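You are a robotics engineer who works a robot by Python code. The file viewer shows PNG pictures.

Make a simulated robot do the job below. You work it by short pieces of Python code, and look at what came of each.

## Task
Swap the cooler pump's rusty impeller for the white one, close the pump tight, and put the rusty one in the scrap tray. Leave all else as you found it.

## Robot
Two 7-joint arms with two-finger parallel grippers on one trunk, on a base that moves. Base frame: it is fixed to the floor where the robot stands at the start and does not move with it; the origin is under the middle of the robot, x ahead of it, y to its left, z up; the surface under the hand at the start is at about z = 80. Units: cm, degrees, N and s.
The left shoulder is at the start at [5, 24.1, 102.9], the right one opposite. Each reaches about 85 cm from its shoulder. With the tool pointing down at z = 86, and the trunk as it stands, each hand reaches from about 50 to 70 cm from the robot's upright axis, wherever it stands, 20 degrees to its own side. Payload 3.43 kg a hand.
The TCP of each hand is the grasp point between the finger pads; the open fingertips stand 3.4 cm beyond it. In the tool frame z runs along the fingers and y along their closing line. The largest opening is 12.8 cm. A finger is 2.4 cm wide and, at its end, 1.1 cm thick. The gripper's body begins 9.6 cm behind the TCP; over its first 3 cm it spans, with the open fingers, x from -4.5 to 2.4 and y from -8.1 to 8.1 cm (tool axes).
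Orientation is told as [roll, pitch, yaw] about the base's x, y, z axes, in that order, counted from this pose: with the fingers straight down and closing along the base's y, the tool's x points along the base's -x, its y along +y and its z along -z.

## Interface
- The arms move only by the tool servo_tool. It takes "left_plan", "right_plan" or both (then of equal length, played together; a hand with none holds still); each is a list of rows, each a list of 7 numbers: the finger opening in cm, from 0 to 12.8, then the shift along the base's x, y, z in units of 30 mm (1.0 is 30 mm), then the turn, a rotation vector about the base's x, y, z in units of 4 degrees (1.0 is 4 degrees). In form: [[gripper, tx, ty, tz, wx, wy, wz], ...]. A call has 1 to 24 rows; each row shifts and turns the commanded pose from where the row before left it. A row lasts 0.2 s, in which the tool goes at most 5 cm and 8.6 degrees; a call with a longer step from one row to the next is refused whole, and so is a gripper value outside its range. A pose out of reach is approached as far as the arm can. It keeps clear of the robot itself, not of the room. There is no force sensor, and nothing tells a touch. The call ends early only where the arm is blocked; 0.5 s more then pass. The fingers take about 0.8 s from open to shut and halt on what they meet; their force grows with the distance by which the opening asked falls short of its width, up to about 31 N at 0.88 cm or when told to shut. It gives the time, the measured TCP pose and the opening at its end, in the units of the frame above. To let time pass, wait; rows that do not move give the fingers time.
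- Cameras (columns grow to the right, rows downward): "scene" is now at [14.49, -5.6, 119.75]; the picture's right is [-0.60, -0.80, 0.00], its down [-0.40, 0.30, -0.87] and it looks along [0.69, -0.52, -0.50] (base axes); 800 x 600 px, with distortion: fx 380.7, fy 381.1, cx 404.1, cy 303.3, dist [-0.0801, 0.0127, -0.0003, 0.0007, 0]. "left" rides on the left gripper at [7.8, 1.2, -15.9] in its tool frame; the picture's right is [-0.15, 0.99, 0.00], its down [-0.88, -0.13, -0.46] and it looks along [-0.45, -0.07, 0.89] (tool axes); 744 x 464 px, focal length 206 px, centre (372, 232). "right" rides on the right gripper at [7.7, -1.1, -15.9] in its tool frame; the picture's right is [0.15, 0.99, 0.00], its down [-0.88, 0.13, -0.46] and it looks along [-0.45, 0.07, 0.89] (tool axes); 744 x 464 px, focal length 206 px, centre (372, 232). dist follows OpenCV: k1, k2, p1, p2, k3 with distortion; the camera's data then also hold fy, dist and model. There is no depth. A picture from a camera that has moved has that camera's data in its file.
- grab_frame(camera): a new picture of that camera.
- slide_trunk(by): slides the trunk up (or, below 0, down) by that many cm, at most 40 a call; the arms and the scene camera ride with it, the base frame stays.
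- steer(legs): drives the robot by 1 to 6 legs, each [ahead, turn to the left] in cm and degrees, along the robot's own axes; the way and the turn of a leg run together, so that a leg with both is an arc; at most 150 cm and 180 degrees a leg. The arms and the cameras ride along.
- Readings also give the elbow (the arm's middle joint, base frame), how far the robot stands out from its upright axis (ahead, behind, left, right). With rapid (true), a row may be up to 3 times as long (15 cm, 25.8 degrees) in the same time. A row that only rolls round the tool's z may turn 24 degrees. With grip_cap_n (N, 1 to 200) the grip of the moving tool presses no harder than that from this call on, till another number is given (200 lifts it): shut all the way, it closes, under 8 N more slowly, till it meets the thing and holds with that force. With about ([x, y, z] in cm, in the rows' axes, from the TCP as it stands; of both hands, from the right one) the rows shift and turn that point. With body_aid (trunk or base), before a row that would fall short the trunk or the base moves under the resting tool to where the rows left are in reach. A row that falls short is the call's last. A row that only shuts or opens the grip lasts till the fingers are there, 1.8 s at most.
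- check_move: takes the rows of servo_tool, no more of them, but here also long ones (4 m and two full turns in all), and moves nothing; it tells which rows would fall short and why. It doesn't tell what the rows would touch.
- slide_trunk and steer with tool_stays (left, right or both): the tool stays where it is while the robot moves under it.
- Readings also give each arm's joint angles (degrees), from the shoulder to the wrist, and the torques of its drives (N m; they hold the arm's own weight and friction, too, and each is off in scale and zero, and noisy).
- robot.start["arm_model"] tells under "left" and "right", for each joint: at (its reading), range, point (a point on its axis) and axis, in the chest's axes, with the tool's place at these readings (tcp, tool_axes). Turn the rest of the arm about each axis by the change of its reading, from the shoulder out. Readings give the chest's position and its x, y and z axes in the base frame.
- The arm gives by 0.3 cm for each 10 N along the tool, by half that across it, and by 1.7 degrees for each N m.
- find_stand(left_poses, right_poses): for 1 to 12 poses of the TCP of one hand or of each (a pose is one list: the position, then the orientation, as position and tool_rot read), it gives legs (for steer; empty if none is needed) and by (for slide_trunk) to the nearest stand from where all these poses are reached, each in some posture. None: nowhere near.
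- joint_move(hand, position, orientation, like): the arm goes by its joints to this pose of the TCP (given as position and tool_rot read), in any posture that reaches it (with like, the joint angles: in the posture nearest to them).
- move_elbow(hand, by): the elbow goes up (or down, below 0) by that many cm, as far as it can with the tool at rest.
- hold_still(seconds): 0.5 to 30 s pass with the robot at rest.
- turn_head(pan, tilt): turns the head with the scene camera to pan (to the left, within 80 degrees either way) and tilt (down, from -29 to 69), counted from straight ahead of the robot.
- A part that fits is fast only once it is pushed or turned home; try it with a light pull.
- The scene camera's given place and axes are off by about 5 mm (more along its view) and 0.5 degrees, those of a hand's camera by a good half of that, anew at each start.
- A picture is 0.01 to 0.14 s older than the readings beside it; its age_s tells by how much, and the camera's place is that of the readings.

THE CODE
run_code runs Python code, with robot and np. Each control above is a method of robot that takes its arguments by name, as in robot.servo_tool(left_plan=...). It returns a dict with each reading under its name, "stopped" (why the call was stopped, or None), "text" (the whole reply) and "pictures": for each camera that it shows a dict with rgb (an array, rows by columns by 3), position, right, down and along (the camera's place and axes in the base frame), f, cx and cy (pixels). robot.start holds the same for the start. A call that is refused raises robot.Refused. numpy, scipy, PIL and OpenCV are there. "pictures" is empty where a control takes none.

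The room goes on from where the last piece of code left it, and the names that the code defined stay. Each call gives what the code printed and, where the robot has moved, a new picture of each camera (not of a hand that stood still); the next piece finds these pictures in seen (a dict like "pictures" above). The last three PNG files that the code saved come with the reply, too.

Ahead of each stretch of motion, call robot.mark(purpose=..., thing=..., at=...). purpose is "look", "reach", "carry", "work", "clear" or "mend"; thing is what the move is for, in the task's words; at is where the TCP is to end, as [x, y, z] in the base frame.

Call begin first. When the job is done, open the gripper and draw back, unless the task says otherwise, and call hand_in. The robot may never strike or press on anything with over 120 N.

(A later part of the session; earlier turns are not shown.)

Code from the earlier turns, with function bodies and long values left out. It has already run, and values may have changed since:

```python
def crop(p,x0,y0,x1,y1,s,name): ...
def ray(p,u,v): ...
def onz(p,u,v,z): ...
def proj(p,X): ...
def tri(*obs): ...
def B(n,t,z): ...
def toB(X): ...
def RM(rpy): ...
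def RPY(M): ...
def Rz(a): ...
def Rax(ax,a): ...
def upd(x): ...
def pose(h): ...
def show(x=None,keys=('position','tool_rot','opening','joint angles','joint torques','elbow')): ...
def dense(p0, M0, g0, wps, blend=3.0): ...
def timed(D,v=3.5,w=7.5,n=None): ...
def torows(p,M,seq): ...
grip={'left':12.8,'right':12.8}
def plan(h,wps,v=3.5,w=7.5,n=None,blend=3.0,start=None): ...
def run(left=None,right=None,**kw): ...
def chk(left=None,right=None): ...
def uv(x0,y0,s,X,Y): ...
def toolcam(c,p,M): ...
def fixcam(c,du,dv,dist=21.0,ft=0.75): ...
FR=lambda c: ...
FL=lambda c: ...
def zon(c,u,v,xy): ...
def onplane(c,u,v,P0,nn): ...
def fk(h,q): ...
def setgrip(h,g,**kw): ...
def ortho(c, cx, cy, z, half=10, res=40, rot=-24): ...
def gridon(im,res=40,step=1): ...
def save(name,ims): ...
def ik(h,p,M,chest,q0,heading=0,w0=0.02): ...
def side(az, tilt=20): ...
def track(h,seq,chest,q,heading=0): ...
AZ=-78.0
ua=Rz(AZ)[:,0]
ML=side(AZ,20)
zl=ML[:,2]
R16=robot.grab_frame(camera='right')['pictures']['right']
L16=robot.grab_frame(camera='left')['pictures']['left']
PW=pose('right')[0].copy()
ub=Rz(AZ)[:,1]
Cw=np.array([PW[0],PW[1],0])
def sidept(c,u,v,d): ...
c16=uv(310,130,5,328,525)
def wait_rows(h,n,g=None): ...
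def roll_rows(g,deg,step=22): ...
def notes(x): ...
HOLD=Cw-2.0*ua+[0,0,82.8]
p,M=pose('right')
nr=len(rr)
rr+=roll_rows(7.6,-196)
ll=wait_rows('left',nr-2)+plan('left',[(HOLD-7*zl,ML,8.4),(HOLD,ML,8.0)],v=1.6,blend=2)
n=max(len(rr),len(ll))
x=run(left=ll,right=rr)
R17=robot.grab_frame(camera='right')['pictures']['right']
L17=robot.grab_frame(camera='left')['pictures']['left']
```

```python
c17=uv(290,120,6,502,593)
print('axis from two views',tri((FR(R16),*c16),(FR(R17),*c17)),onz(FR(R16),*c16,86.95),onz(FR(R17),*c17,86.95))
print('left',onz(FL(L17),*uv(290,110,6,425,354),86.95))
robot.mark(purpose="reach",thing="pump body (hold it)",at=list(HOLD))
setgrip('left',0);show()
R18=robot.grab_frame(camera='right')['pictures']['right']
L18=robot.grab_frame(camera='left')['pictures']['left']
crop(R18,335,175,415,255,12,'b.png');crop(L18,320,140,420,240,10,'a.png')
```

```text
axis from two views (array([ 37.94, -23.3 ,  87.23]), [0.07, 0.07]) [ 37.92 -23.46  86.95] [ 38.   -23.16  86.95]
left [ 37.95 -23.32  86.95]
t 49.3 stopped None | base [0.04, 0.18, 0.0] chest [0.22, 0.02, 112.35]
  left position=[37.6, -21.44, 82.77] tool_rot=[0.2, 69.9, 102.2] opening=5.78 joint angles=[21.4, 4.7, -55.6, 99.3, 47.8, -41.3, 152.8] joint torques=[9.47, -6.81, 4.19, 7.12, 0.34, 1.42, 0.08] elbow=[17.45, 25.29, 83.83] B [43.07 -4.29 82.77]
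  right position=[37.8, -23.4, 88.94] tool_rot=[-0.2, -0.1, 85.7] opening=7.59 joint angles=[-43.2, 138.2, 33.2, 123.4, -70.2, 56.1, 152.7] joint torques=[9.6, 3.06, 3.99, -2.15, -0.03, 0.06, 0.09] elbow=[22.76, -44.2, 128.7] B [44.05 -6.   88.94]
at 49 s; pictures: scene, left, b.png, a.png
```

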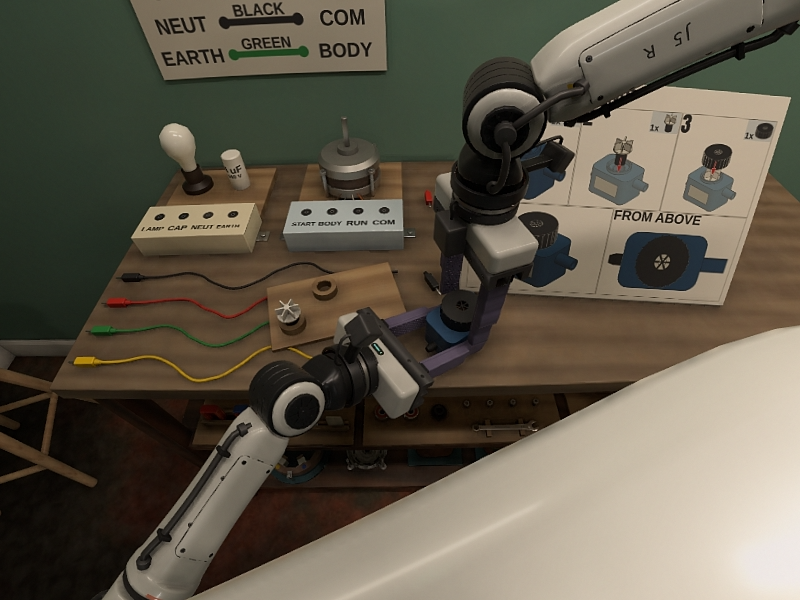

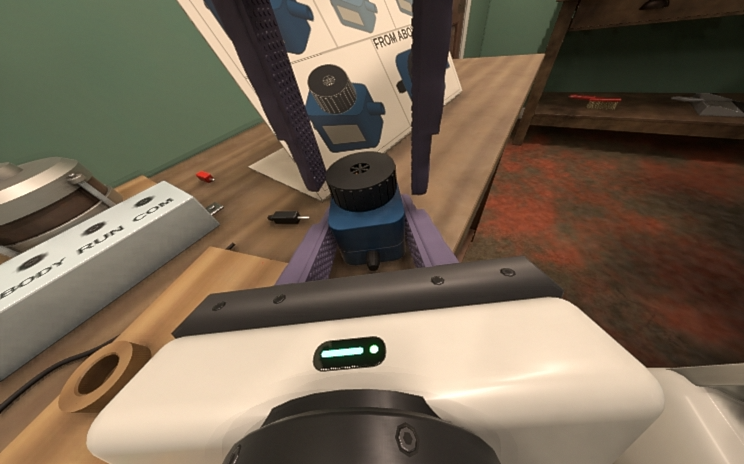

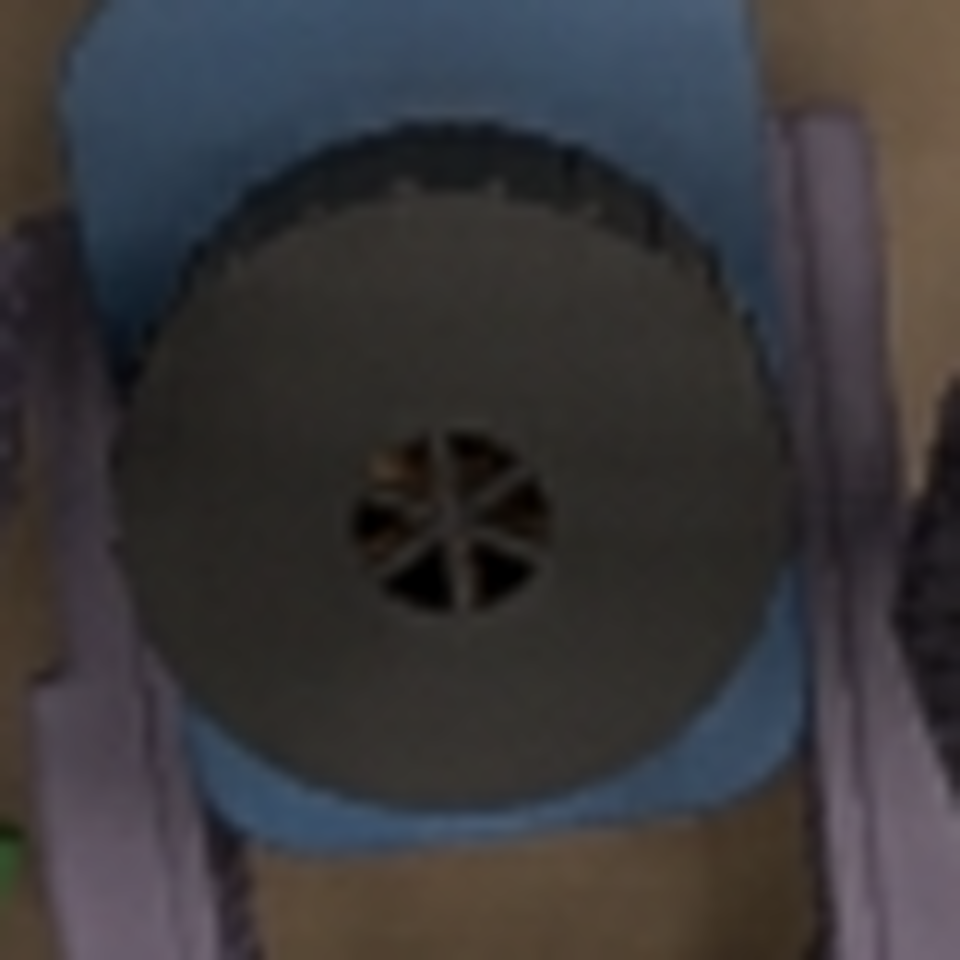

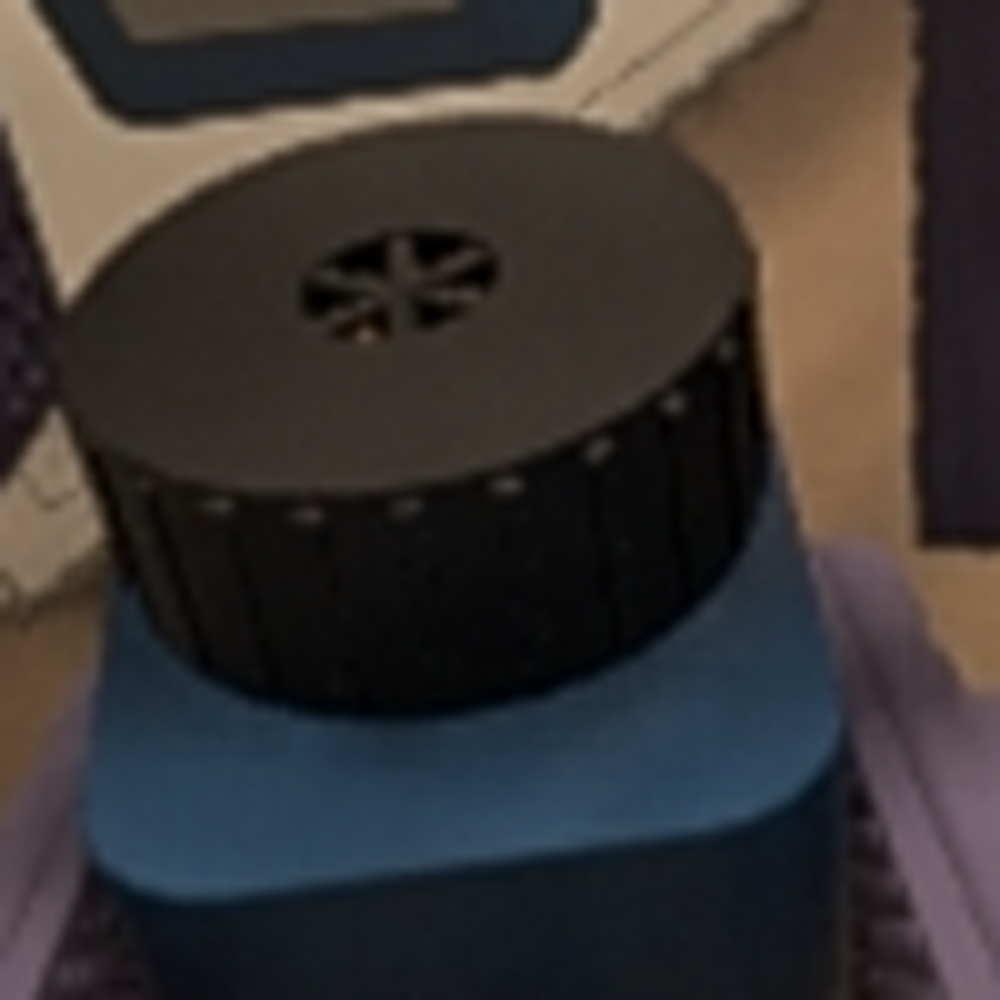

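```python
c18=uv(335,175,12,453,522)
AX=onz(FR(R18),*c18,87.2);print(AX, onz(FL(L18),*uv(320,140,10,401,284),86.95))
p,M=pose('right');yaw0=RPY(M)[2]
robot.mark(purpose="reach",thing="pump's cap",at=[AX[0],AX[1],88.45])
run(right=plan('right',[([AX[0],AX[1],88.45],RM([0,0,yaw0]),6.6)],n=2));
setgrip('right',0);show()
def snap():
    a=robot.grab_frame(camera='right')['pictures']['right'];b=robot.grab_frame(camera='left')['pictures']['left'];return a,b
def duo(name,pairs,s=6):
    rows_=[np.hstack([a['rgb'][165:275,320:430] for a,b in pairs]),np.hstack([b['rgb'][135:245,310:420] for a,b in pairs])]
    crop(np.vstack(rows_),0,0,110*len(pairs),220,s,name)
A0=snap()
robot.mark(purpose="work",thing="pump's cap (unscrew)",at=[AX[0],AX[1],88.5])
run(right=[[0,0,0,0.01/3,0,0,a/4] for a in(4,8,11,12,10)]);show()
A1=snap();duo('a.png',[A0,A1])
```

```text
[ 38.11 -23.3   87.2 ] [ 37.93 -23.54  86.95]
t 51.6 stopped None | base [0.04, 0.18, 0.0] chest [0.23, 0.02, 112.35]
  left position=[37.66, -21.42, 82.65] tool_rot=[-0.1, 70.0, 102.1] opening=5.78 joint angles=[21.4, 4.7, -55.5, 99.3, 47.6, -41.2, 152.8] joint torques=[8.7, -6.85, 3.16, 8.05, 0.95, 1.32, 0.01] elbow=[17.45, 25.29, 83.83] B [43.12 -4.25 82.65]
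  right position=[38.12, -23.2, 88.4] tool_rot=[0.5, 0.0, 85.7] opening=5.16 joint angles=[-44.6, 139.3, 33.5, 122.1, -69.7, 55.8, 152.2] joint torques=[10.01, 3.03, 3.93, -3.49, -0.59, 0.04, 0.06] elbow=[23.33, -43.58, 128.28] B [44.26 -5.69 88.4 ]
t 53.0 stopped None | base [0.04, 0.18, 0.0] chest [0.2, 0.02, 112.3]
  left position=[37.65, -21.41, 82.69] tool_rot=[0.5, 69.6, 102.7] opening=5.78 joint angles=[21.5, 4.5, -55.4, 99.4, 47.3, -41.8, 153.4] joint torques=[8.6, -6.82, 2.94, 7.56, 0.99, 1.15, -0.04] elbow=[17.78, 24.82, 83.86] B [43.1  -4.25 82.69]
  right position=[38.07, -23.31, 88.42] tool_rot=[0.3, -0.3, 130.9] opening=5.16 joint angles=[-47.5, 135.9, 37.9, 122.0, -72.4, 59.8, 108.3] joint torques=[10.12, 2.3, 4.15, -4.03, -0.97, 0.03, 0.01] elbow=[23.27, -44.86, 126.99] B [44.26 -5.81 88.42]
at 53 s; pictures: scene, right, a.png
```

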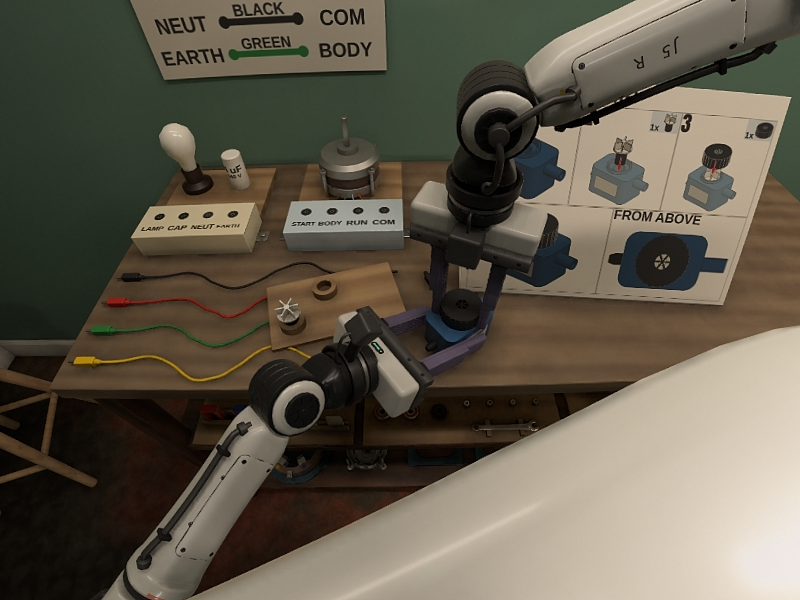

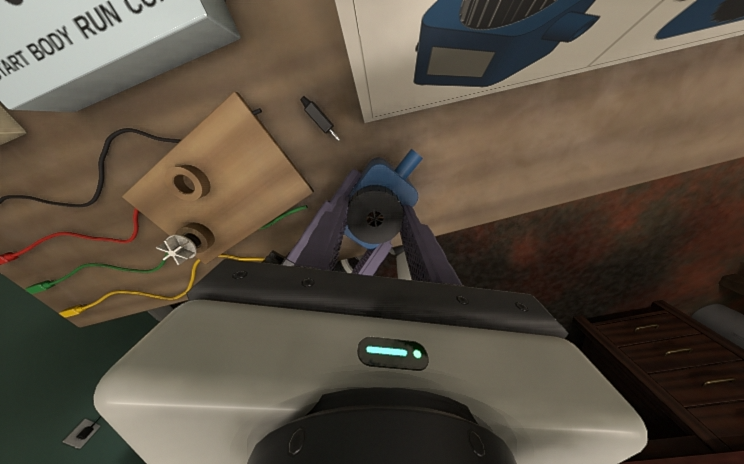

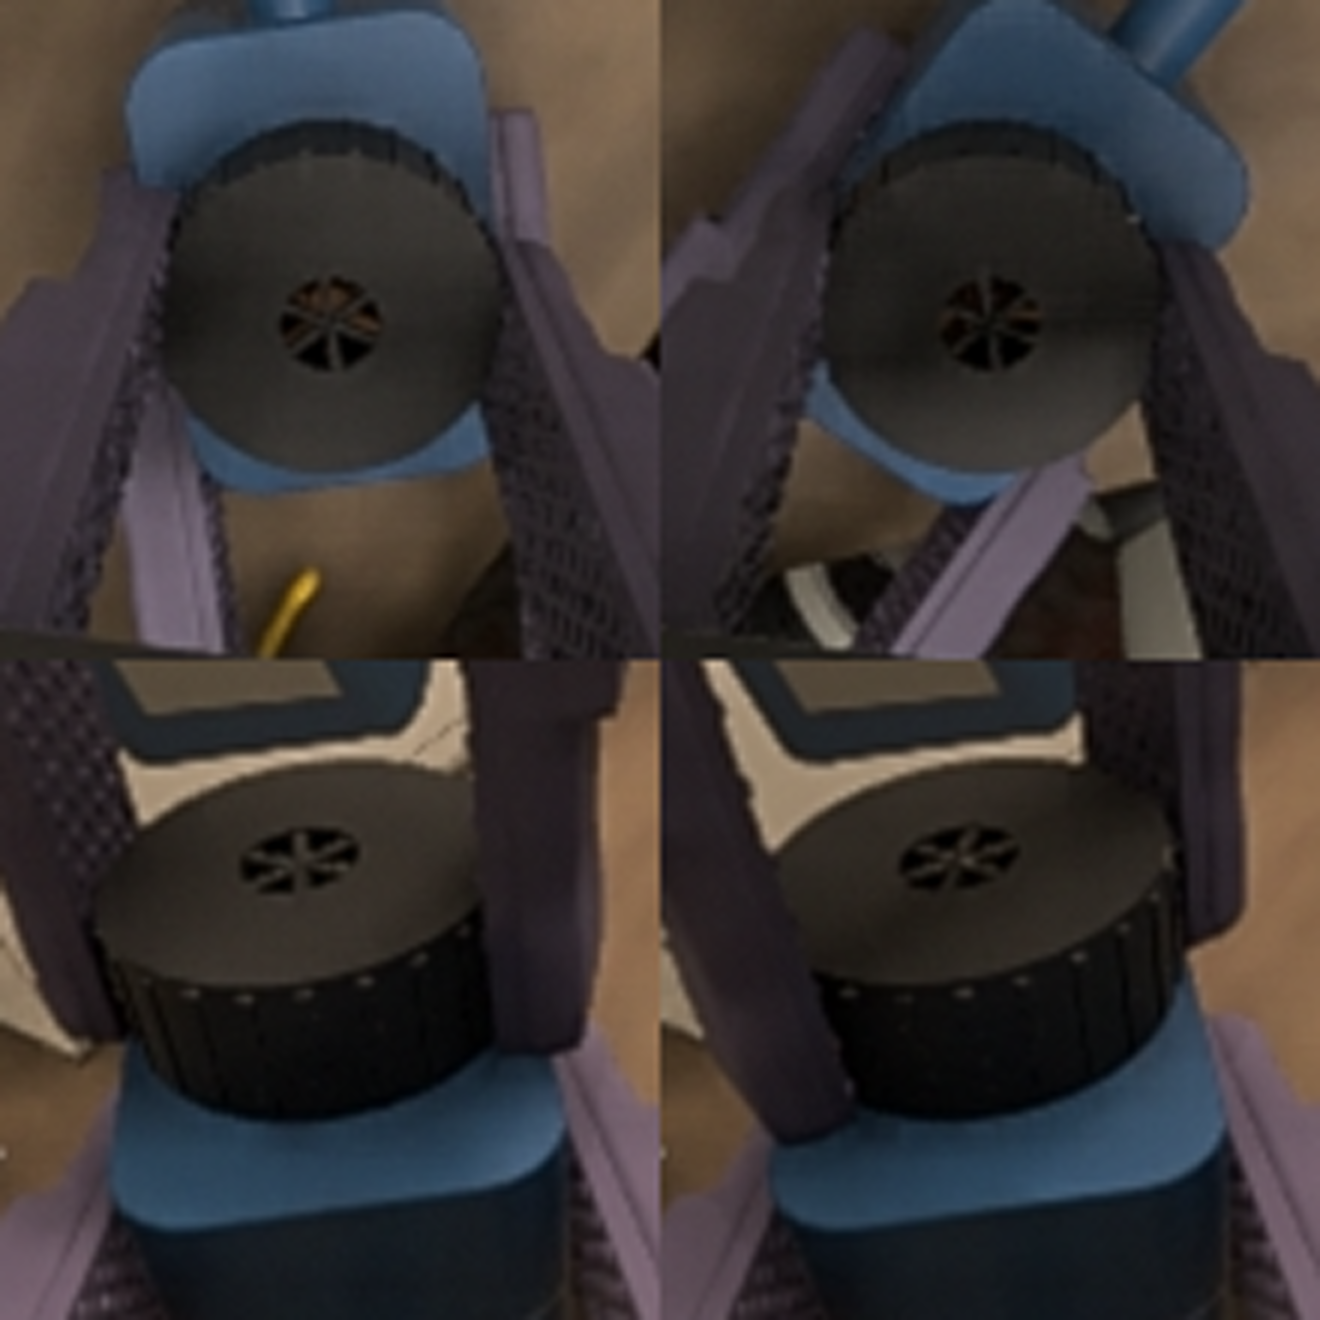

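```python
def screw_rows(g,deg,dz,step=8.4):
    n=int(np.ceil(abs(deg)/step))+1;u=np.ones(n);u[0]=u[-1]=0.5;u/=u.sum()
    return [[g,0,0,float(a*dz/3),0,0,float(a*deg/4)] for a in u]
robot.mark(purpose="work",thing="pump's cap (unscrew)",at=[AX[0],AX[1],88.65])
rr=screw_rows(0,135,0.17,step=15)
try: x=run(right=rr)
except robot.Refused as ex:
    print(ex);x=run(right=screw_rows(0,135,0.17))
show();notes(x)
A2=snap();duo('a.png',[A0,A2])
```

```text
t 55.3 stopped None | base [0.04, 0.18, 0.0] chest [0.23, 0.02, 112.3]
  left position=[37.69, -21.41, 82.81] tool_rot=[1.0, 70.0, 103.1] opening=5.78 joint angles=[21.3, 4.8, -55.4, 99.5, 47.9, -41.3, 153.0] joint torques=[8.62, -6.92, 2.51, 7.13, 0.53, 1.07, -0.16] elbow=[17.47, 25.15, 83.86] B [43.14 -4.23 82.81]
  right position=[37.91, -23.41, 88.66] tool_rot=[0.0, 0.1, -94.0] opening=5.16 joint angles=[-52.9, 131.2, 45.5, 122.5, -76.8, 65.7, -24.6] joint torques=[10.87, 2.57, 5.53, -2.02, -0.28, -0.23, 0.02] elbow=[23.04, -46.41, 124.09] B [44.15 -5.97 88.66]
["right joints allow a turn about the tool's z of: [200.0, -150.0]"]
at 55 s; pictures: scene, right, a.png
```

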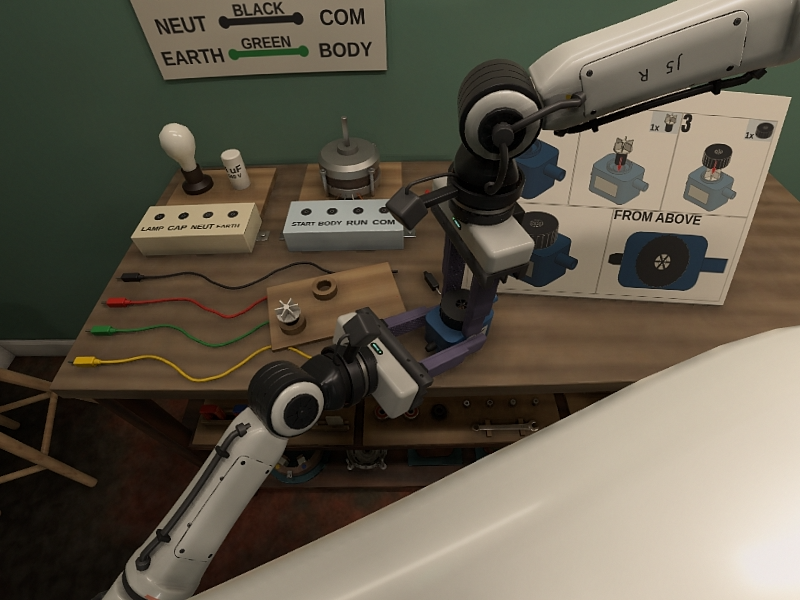

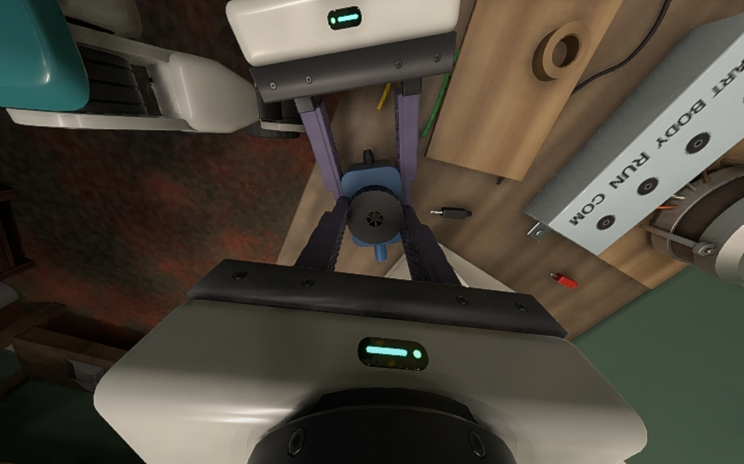

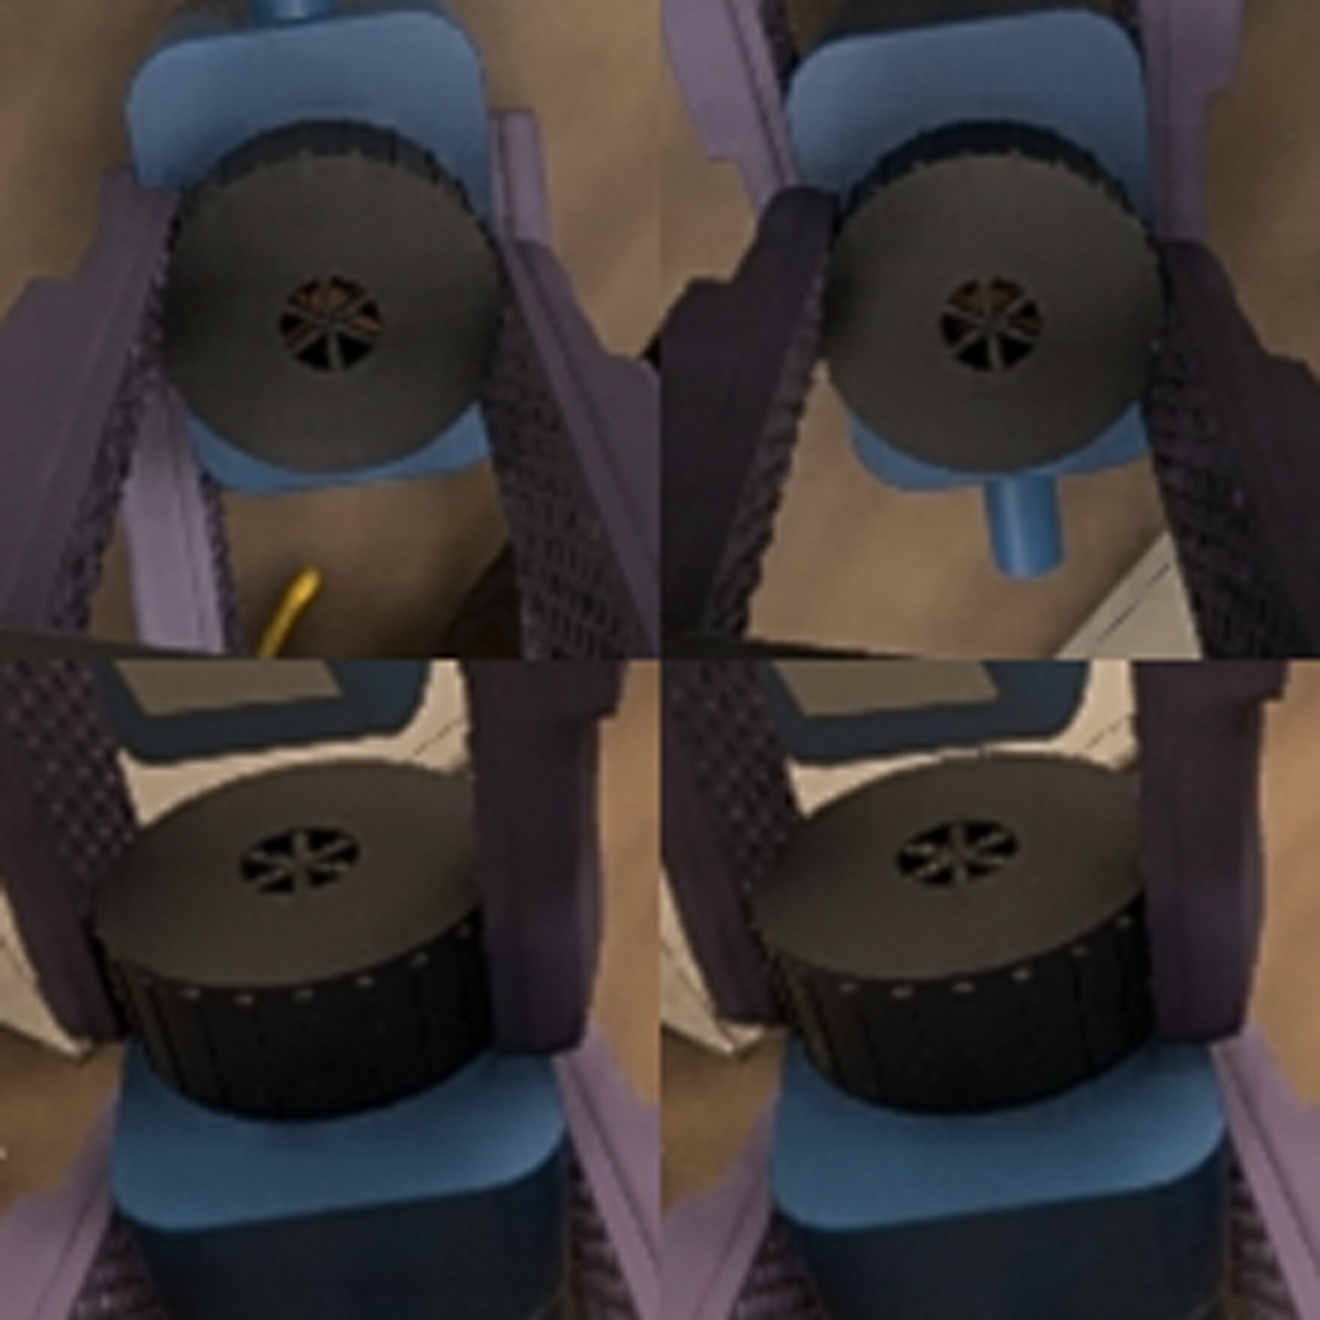

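```python
from scipy.ndimage import map_coordinates
def edgev(c,u,v0,v1,chan=2,sign=1,w=3):
    im=c['rgb'][:,:,chan].astype(float)[:,u-w:u+w+1].mean(1)
    v=np.arange(v0,v1,0.05);y=map_coordinates(im,[v],order=3);d=np.gradient(y)*sign
    k=d.argmax();s=slice(max(0,k-20),k+21);ww=np.clip(d[s]-0.3*d[k],0,None)
    return float((v[s]*ww).sum()/ww.sum()+0.5)
def capz(L_):
    far=edgev(L_,362,140,158,0,-1,2);bot=edgev(L_,362,200,218,2,1,2)
    return round(far,2),round(bot,2),round(edgev(L_,375,222,232,2,-1,3),2)
print([capz(a[1]) for a in(A0,A1,A2)])
Cx=np.array([37.93,-23.54,0]);print(proj(FL(A0[1]),[Cx-2.6*ua+[0,0,z] for z in(84.9,85.9)]))
robot.mark(purpose="work",thing="pump's cap (unscrew)",at=[AX[0],AX[1],88.8])
x=run(right=screw_rows(0,135,0.12,step=15));show();notes(x)
A3=snap();duo('a.png',[A0,A3]);print(capz(A3[1]))
```

```text
[(151.95, 211.99, 225.2), (151.6, 211.78, 225.15), (151.17, 210.88, 225.13)]
[[367.79 211.44]
 [365.7  201.18]]
t 57.7 stopped None | base [0.04, 0.18, 0.0] chest [0.22, 0.02, 112.39]
  left position=[37.78, -21.47, 82.82] tool_rot=[-0.3, 70.0, 101.9] opening=5.78 joint angles=[21.3, 4.7, -55.5, 99.4, 47.6, -41.1, 152.7] joint torques=[8.12, -5.54, 2.75, 7.11, 0.89, 0.98, 0.02] elbow=[17.56, 25.18, 83.85] B [43.25 -4.25 82.82]
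  right position=[38.08, -23.34, 88.69] tool_rot=[0.4, 0.1, 40.9] opening=5.16 joint angles=[-55.0, 130.1, 48.0, 122.1, -77.4, 67.4, -159.4] joint torques=[11.06, 2.48, 5.25, -2.65, -0.54, -0.04, 0.1] elbow=[23.34, -46.76, 123.07] B [44.28 -5.83 88.69]
["right joints allow a turn about the tool's z of: [340.0, -10.0]"]
(148.99, 210.07, 225.14)
at 58 s; pictures: scene, right, a.png
```

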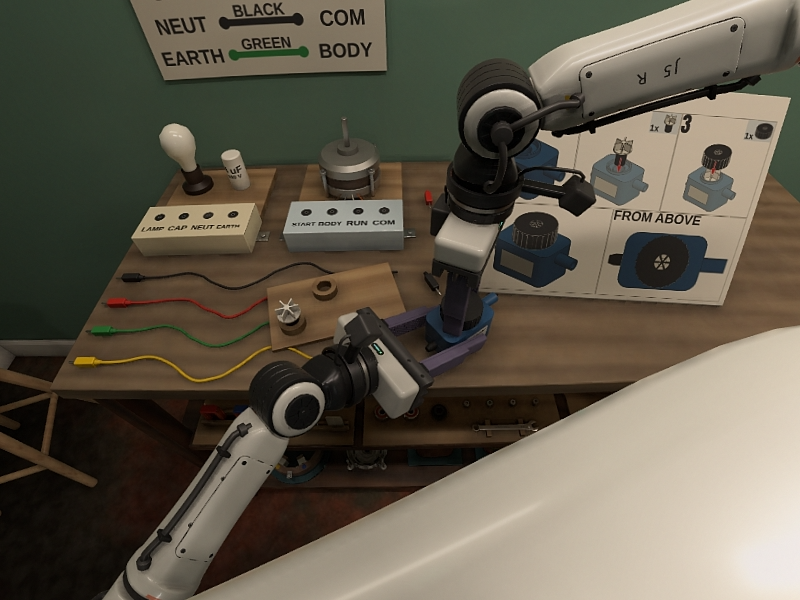

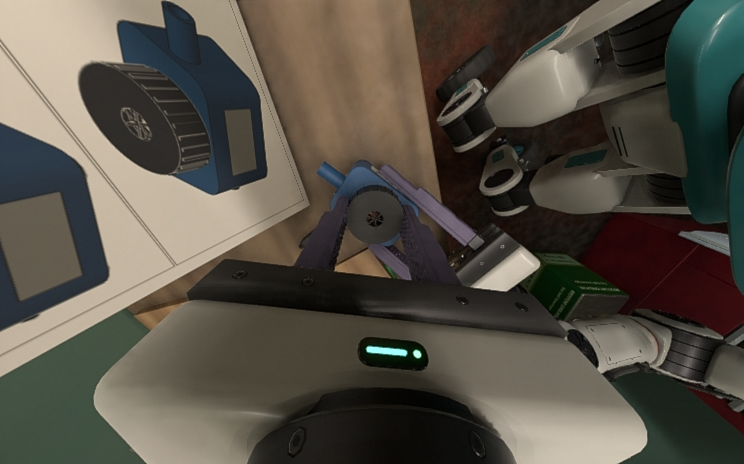

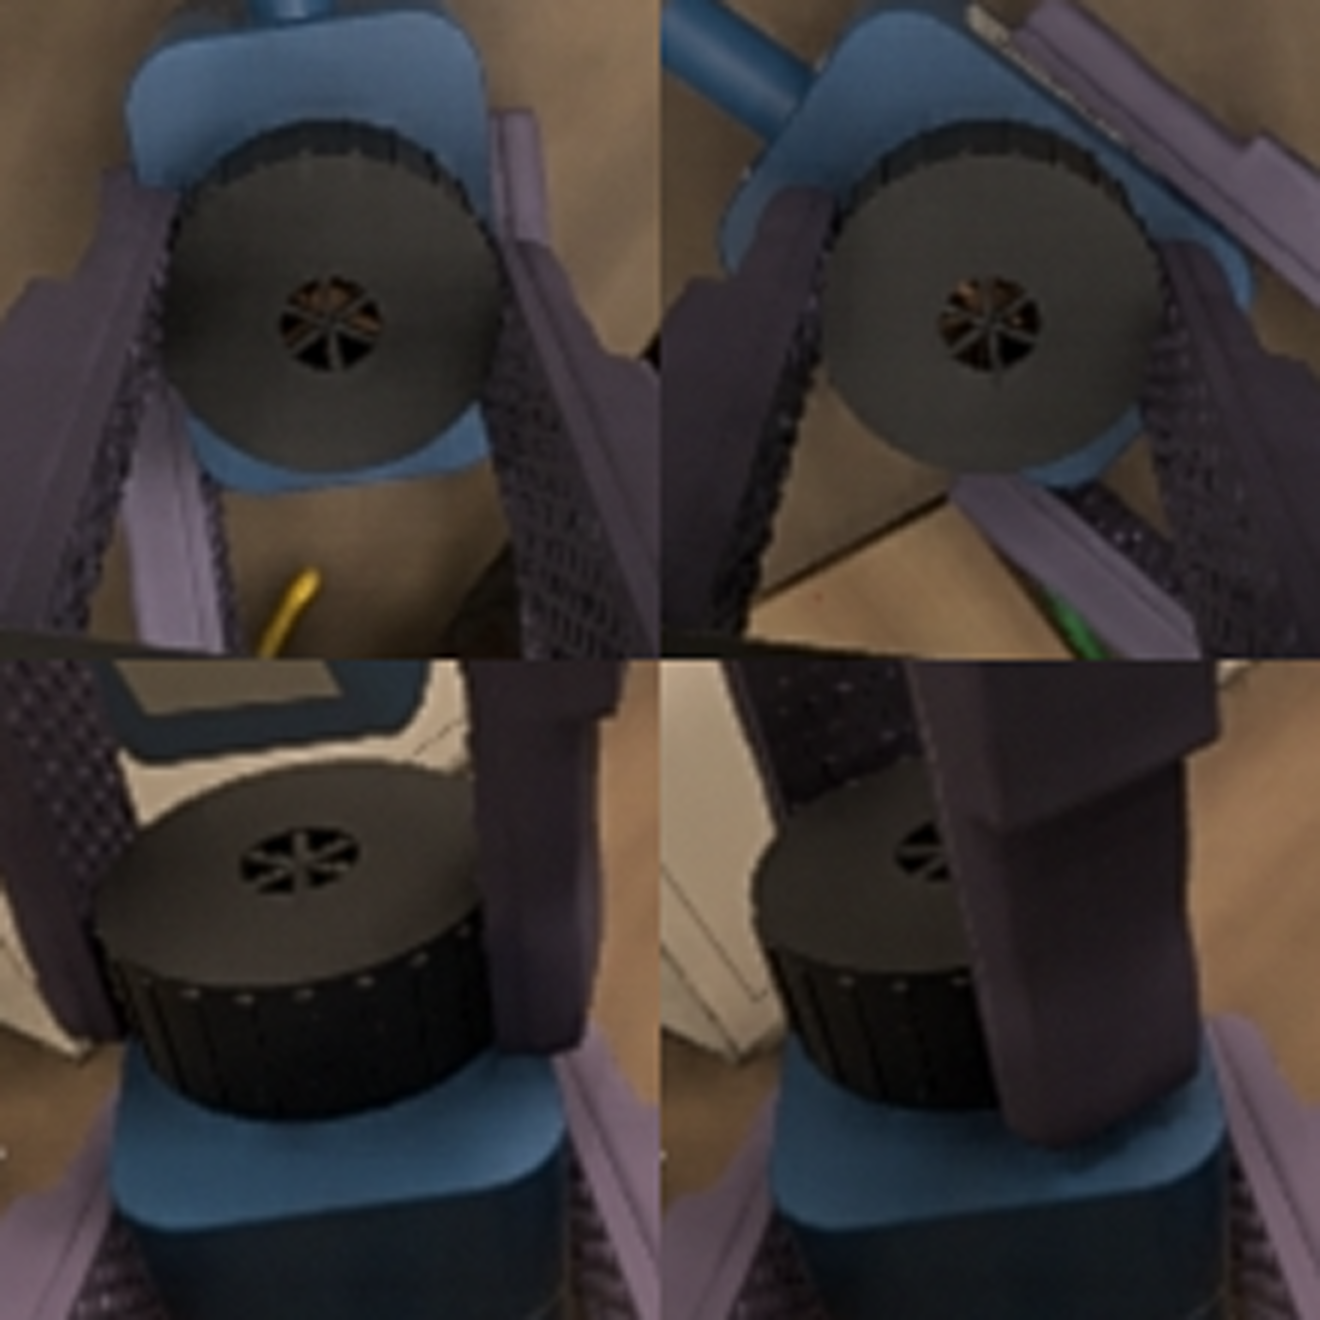

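```python
robot.mark(purpose="work",thing="pump's cap (wind back and unscrew)",at=[AX[0],AX[1],88.65])
setgrip('right',6.8)
run(right=roll_rows(6.8,-315,23));show()
A4=snap()
c_=A4[0];crop(c_,335,175,415,255,12,'b.png');print(capz(A4[1]))
```

```text
t 61.9 stopped None | base [0.04, 0.18, 0.0] chest [0.23, 0.01, 112.35]
  left position=[37.53, -21.48, 82.75] tool_rot=[0.3, 69.8, 102.3] opening=5.78 joint angles=[21.3, 4.7, -55.5, 99.5, 47.6, -41.4, 153.0] joint torques=[9.28, -7.05, 4.12, 7.78, 0.6, 1.67, 0.04] elbow=[17.56, 25.18, 83.85] B [43.02 -4.36 82.75]
  right position=[38.13, -23.32, 88.74] tool_rot=[-0.2, 0.0, 86.0] opening=6.76 joint angles=[-44.6, 138.4, 34.4, 122.3, -70.3, 56.7, 152.4] joint torques=[9.52, 3.21, 3.96, -2.46, 0.02, 0.0, 0.1] elbow=[22.82, -43.73, 127.96] B [44.32 -5.8  88.74]
(141.08, 210.08, 225.14)
at 62 s; pictures: scene, right, b.png
```

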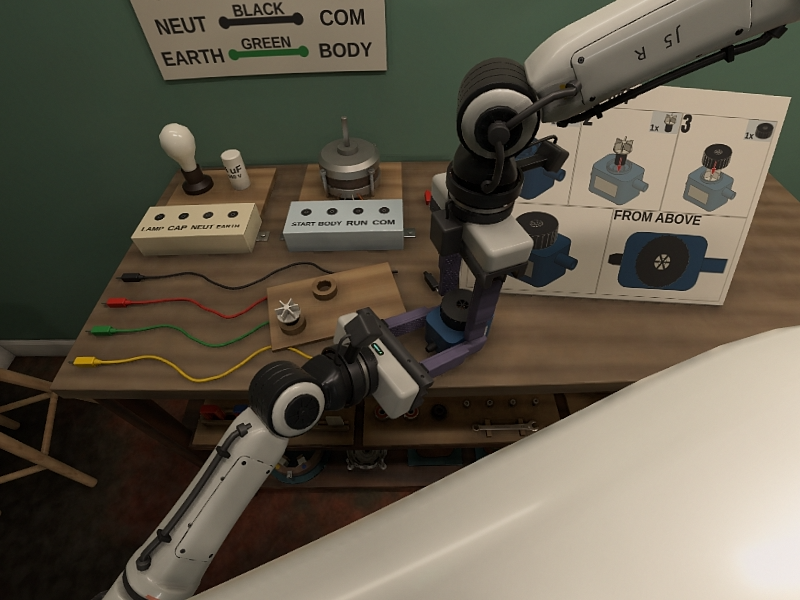

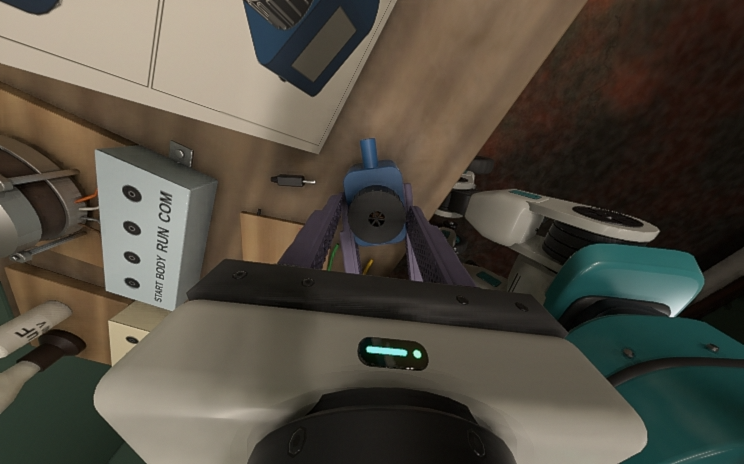

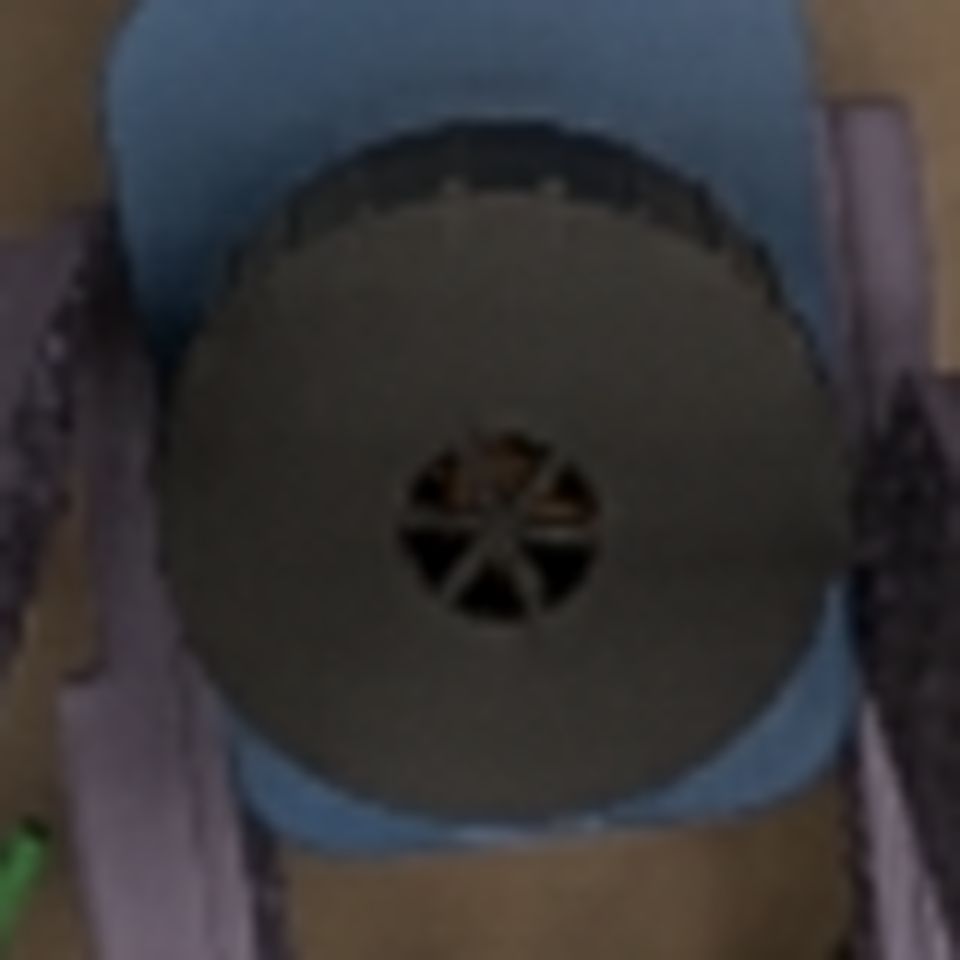

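```python
AX=onz(FR(A4[0]),*uv(335,175,12,499,527),87.39);print(AX)
p,M=pose('right')
run(right=plan('right',[([AX[0],AX[1],88.55],None,6.2)],n=1)+wait_rows('right',1,0))
setgrip('right',0);show()
x=run(right=screw_rows(0,180,0.25,step=15));show();notes(x)
A5=snap();duo('a.png',[A4,A5]);print(capz(A5[1]))
```

```text
[ 38.11 -23.28  87.39]
t 63.2 stopped None | base [0.04, 0.18, 0.0] chest [0.23, 0.01, 112.35]
  left position=[37.66, -21.56, 82.74] tool_rot=[0.4, 69.8, 102.6] opening=5.78 joint angles=[21.3, 4.7, -55.5, 99.5, 47.6, -41.5, 153.0] joint torques=[8.87, -7.47, 3.43, 8.06, 0.89, 1.56, -0.06] elbow=[17.41, 25.26, 83.87] B [43.17 -4.38 82.74]
  right position=[38.0, -23.1, 88.72] tool_rot=[0.1, 0.1, 85.9] opening=5.27 joint angles=[-44.8, 138.5, 34.3, 122.3, -70.2, 56.7, 152.5] joint torques=[9.73, 2.54, 4.08, -2.76, -0.21, -0.03, 0.06] elbow=[23.15, -43.82, 128.33] B [44.11 -5.65 88.72]
t 66.2 stopped None | base [0.04, 0.18, 0.0] chest [0.15, -0.01, 112.34]
  left position=[37.67, -21.42, 82.78] tool_rot=[0.6, 70.1, 102.6] opening=5.78 joint angles=[21.2, 4.8, -55.4, 99.7, 47.8, -41.2, 152.9] joint torques=[8.87, -7.43, 2.39, 7.74, 0.87, 1.4, -0.17] elbow=[17.85, 25.03, 83.93] B [43.13 -4.25 82.78]
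  right position=[38.07, -23.25, 88.83] tool_rot=[-0.3, -0.1, -94.1] opening=5.27 joint angles=[-52.9, 131.1, 46.0, 122.3, -76.3, 66.2, -24.8] joint torques=[10.47, 3.13, 5.79, -1.96, -0.17, -0.5, -0.01] elbow=[23.16, -46.53, 123.94] B [44.24 -5.76 88.83]
["right joints allow a turn about the tool's z of: [200.0, -150.0]"]
(142.04, 209.06, 225.14)
at 66 s; pictures: scene, right, a.png
```

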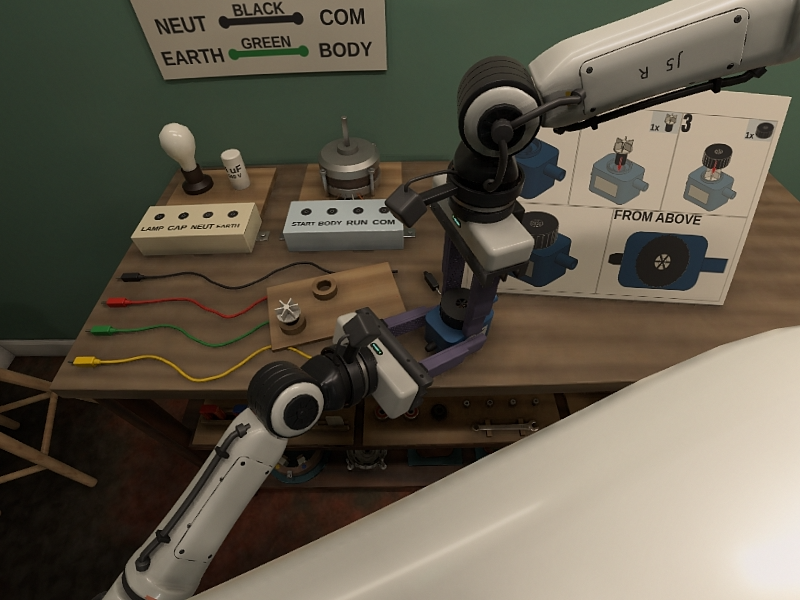

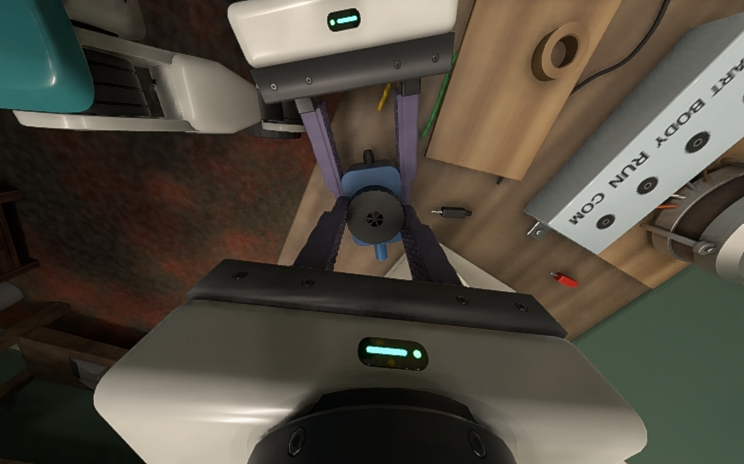

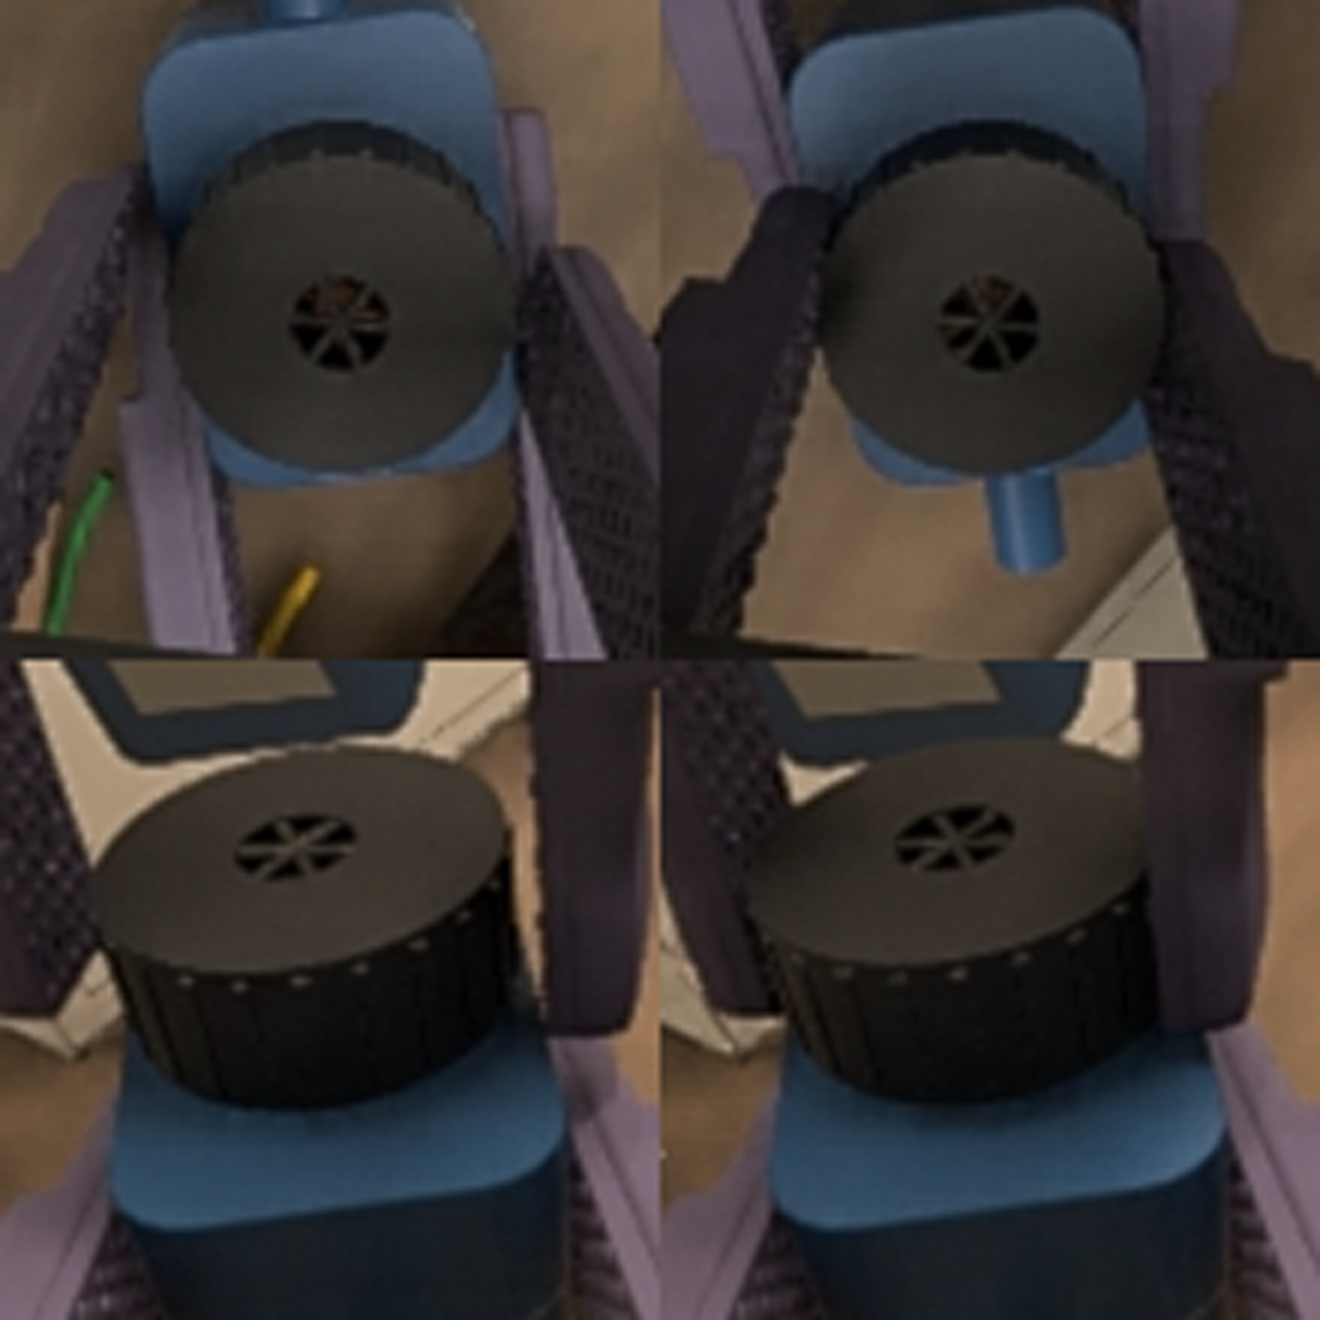

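```python
robot.mark(purpose="work",thing="pump's cap (unscrew)",at=[AX[0],AX[1],89.1])
x=run(right=screw_rows(0,135,0.3,step=15));show();notes(x)
A6=snap();duo('a.png',[A5,A6]);print(capz(A6[1]),[edgev(a[1],352,200,218,2,1,2) for a in(A0,A2,A3,A5,A6)])
```

```text
t 68.5 stopped None | base [0.04, 0.18, 0.0] chest [0.15, -0.01, 112.3]
  left position=[37.61, -21.55, 82.9] tool_rot=[0.7, 69.9, 102.8] opening=5.78 joint angles=[21.4, 4.6, -55.3, 99.7, 47.5, -41.7, 153.3] joint torques=[7.8, -5.13, 2.19, 5.46, 0.51, 0.53, -0.19] elbow=[17.78, 25.16, 84.07] B [43.12 -4.39 82.9 ]
  right position=[38.14, -23.32, 88.92] tool_rot=[0.2, 0.4, 40.8] opening=5.27 joint angles=[-54.1, 130.6, 47.7, 121.9, -76.4, 67.6, -159.6] joint torques=[11.28, 2.21, 5.87, -2.68, -0.34, -0.05, 0.06] elbow=[23.06, -46.77, 123.73] B [44.33 -5.79 88.92]
["right joints allow a turn about the tool's z of: [340.0, -10.0]"]
(158.15, 208.36, 225.17) [211.84238936432027, 210.80488373826591, 209.9979639238426, 209.0315573568712, 208.17195017933022]
at 69 s; pictures: scene, right, a.png
```

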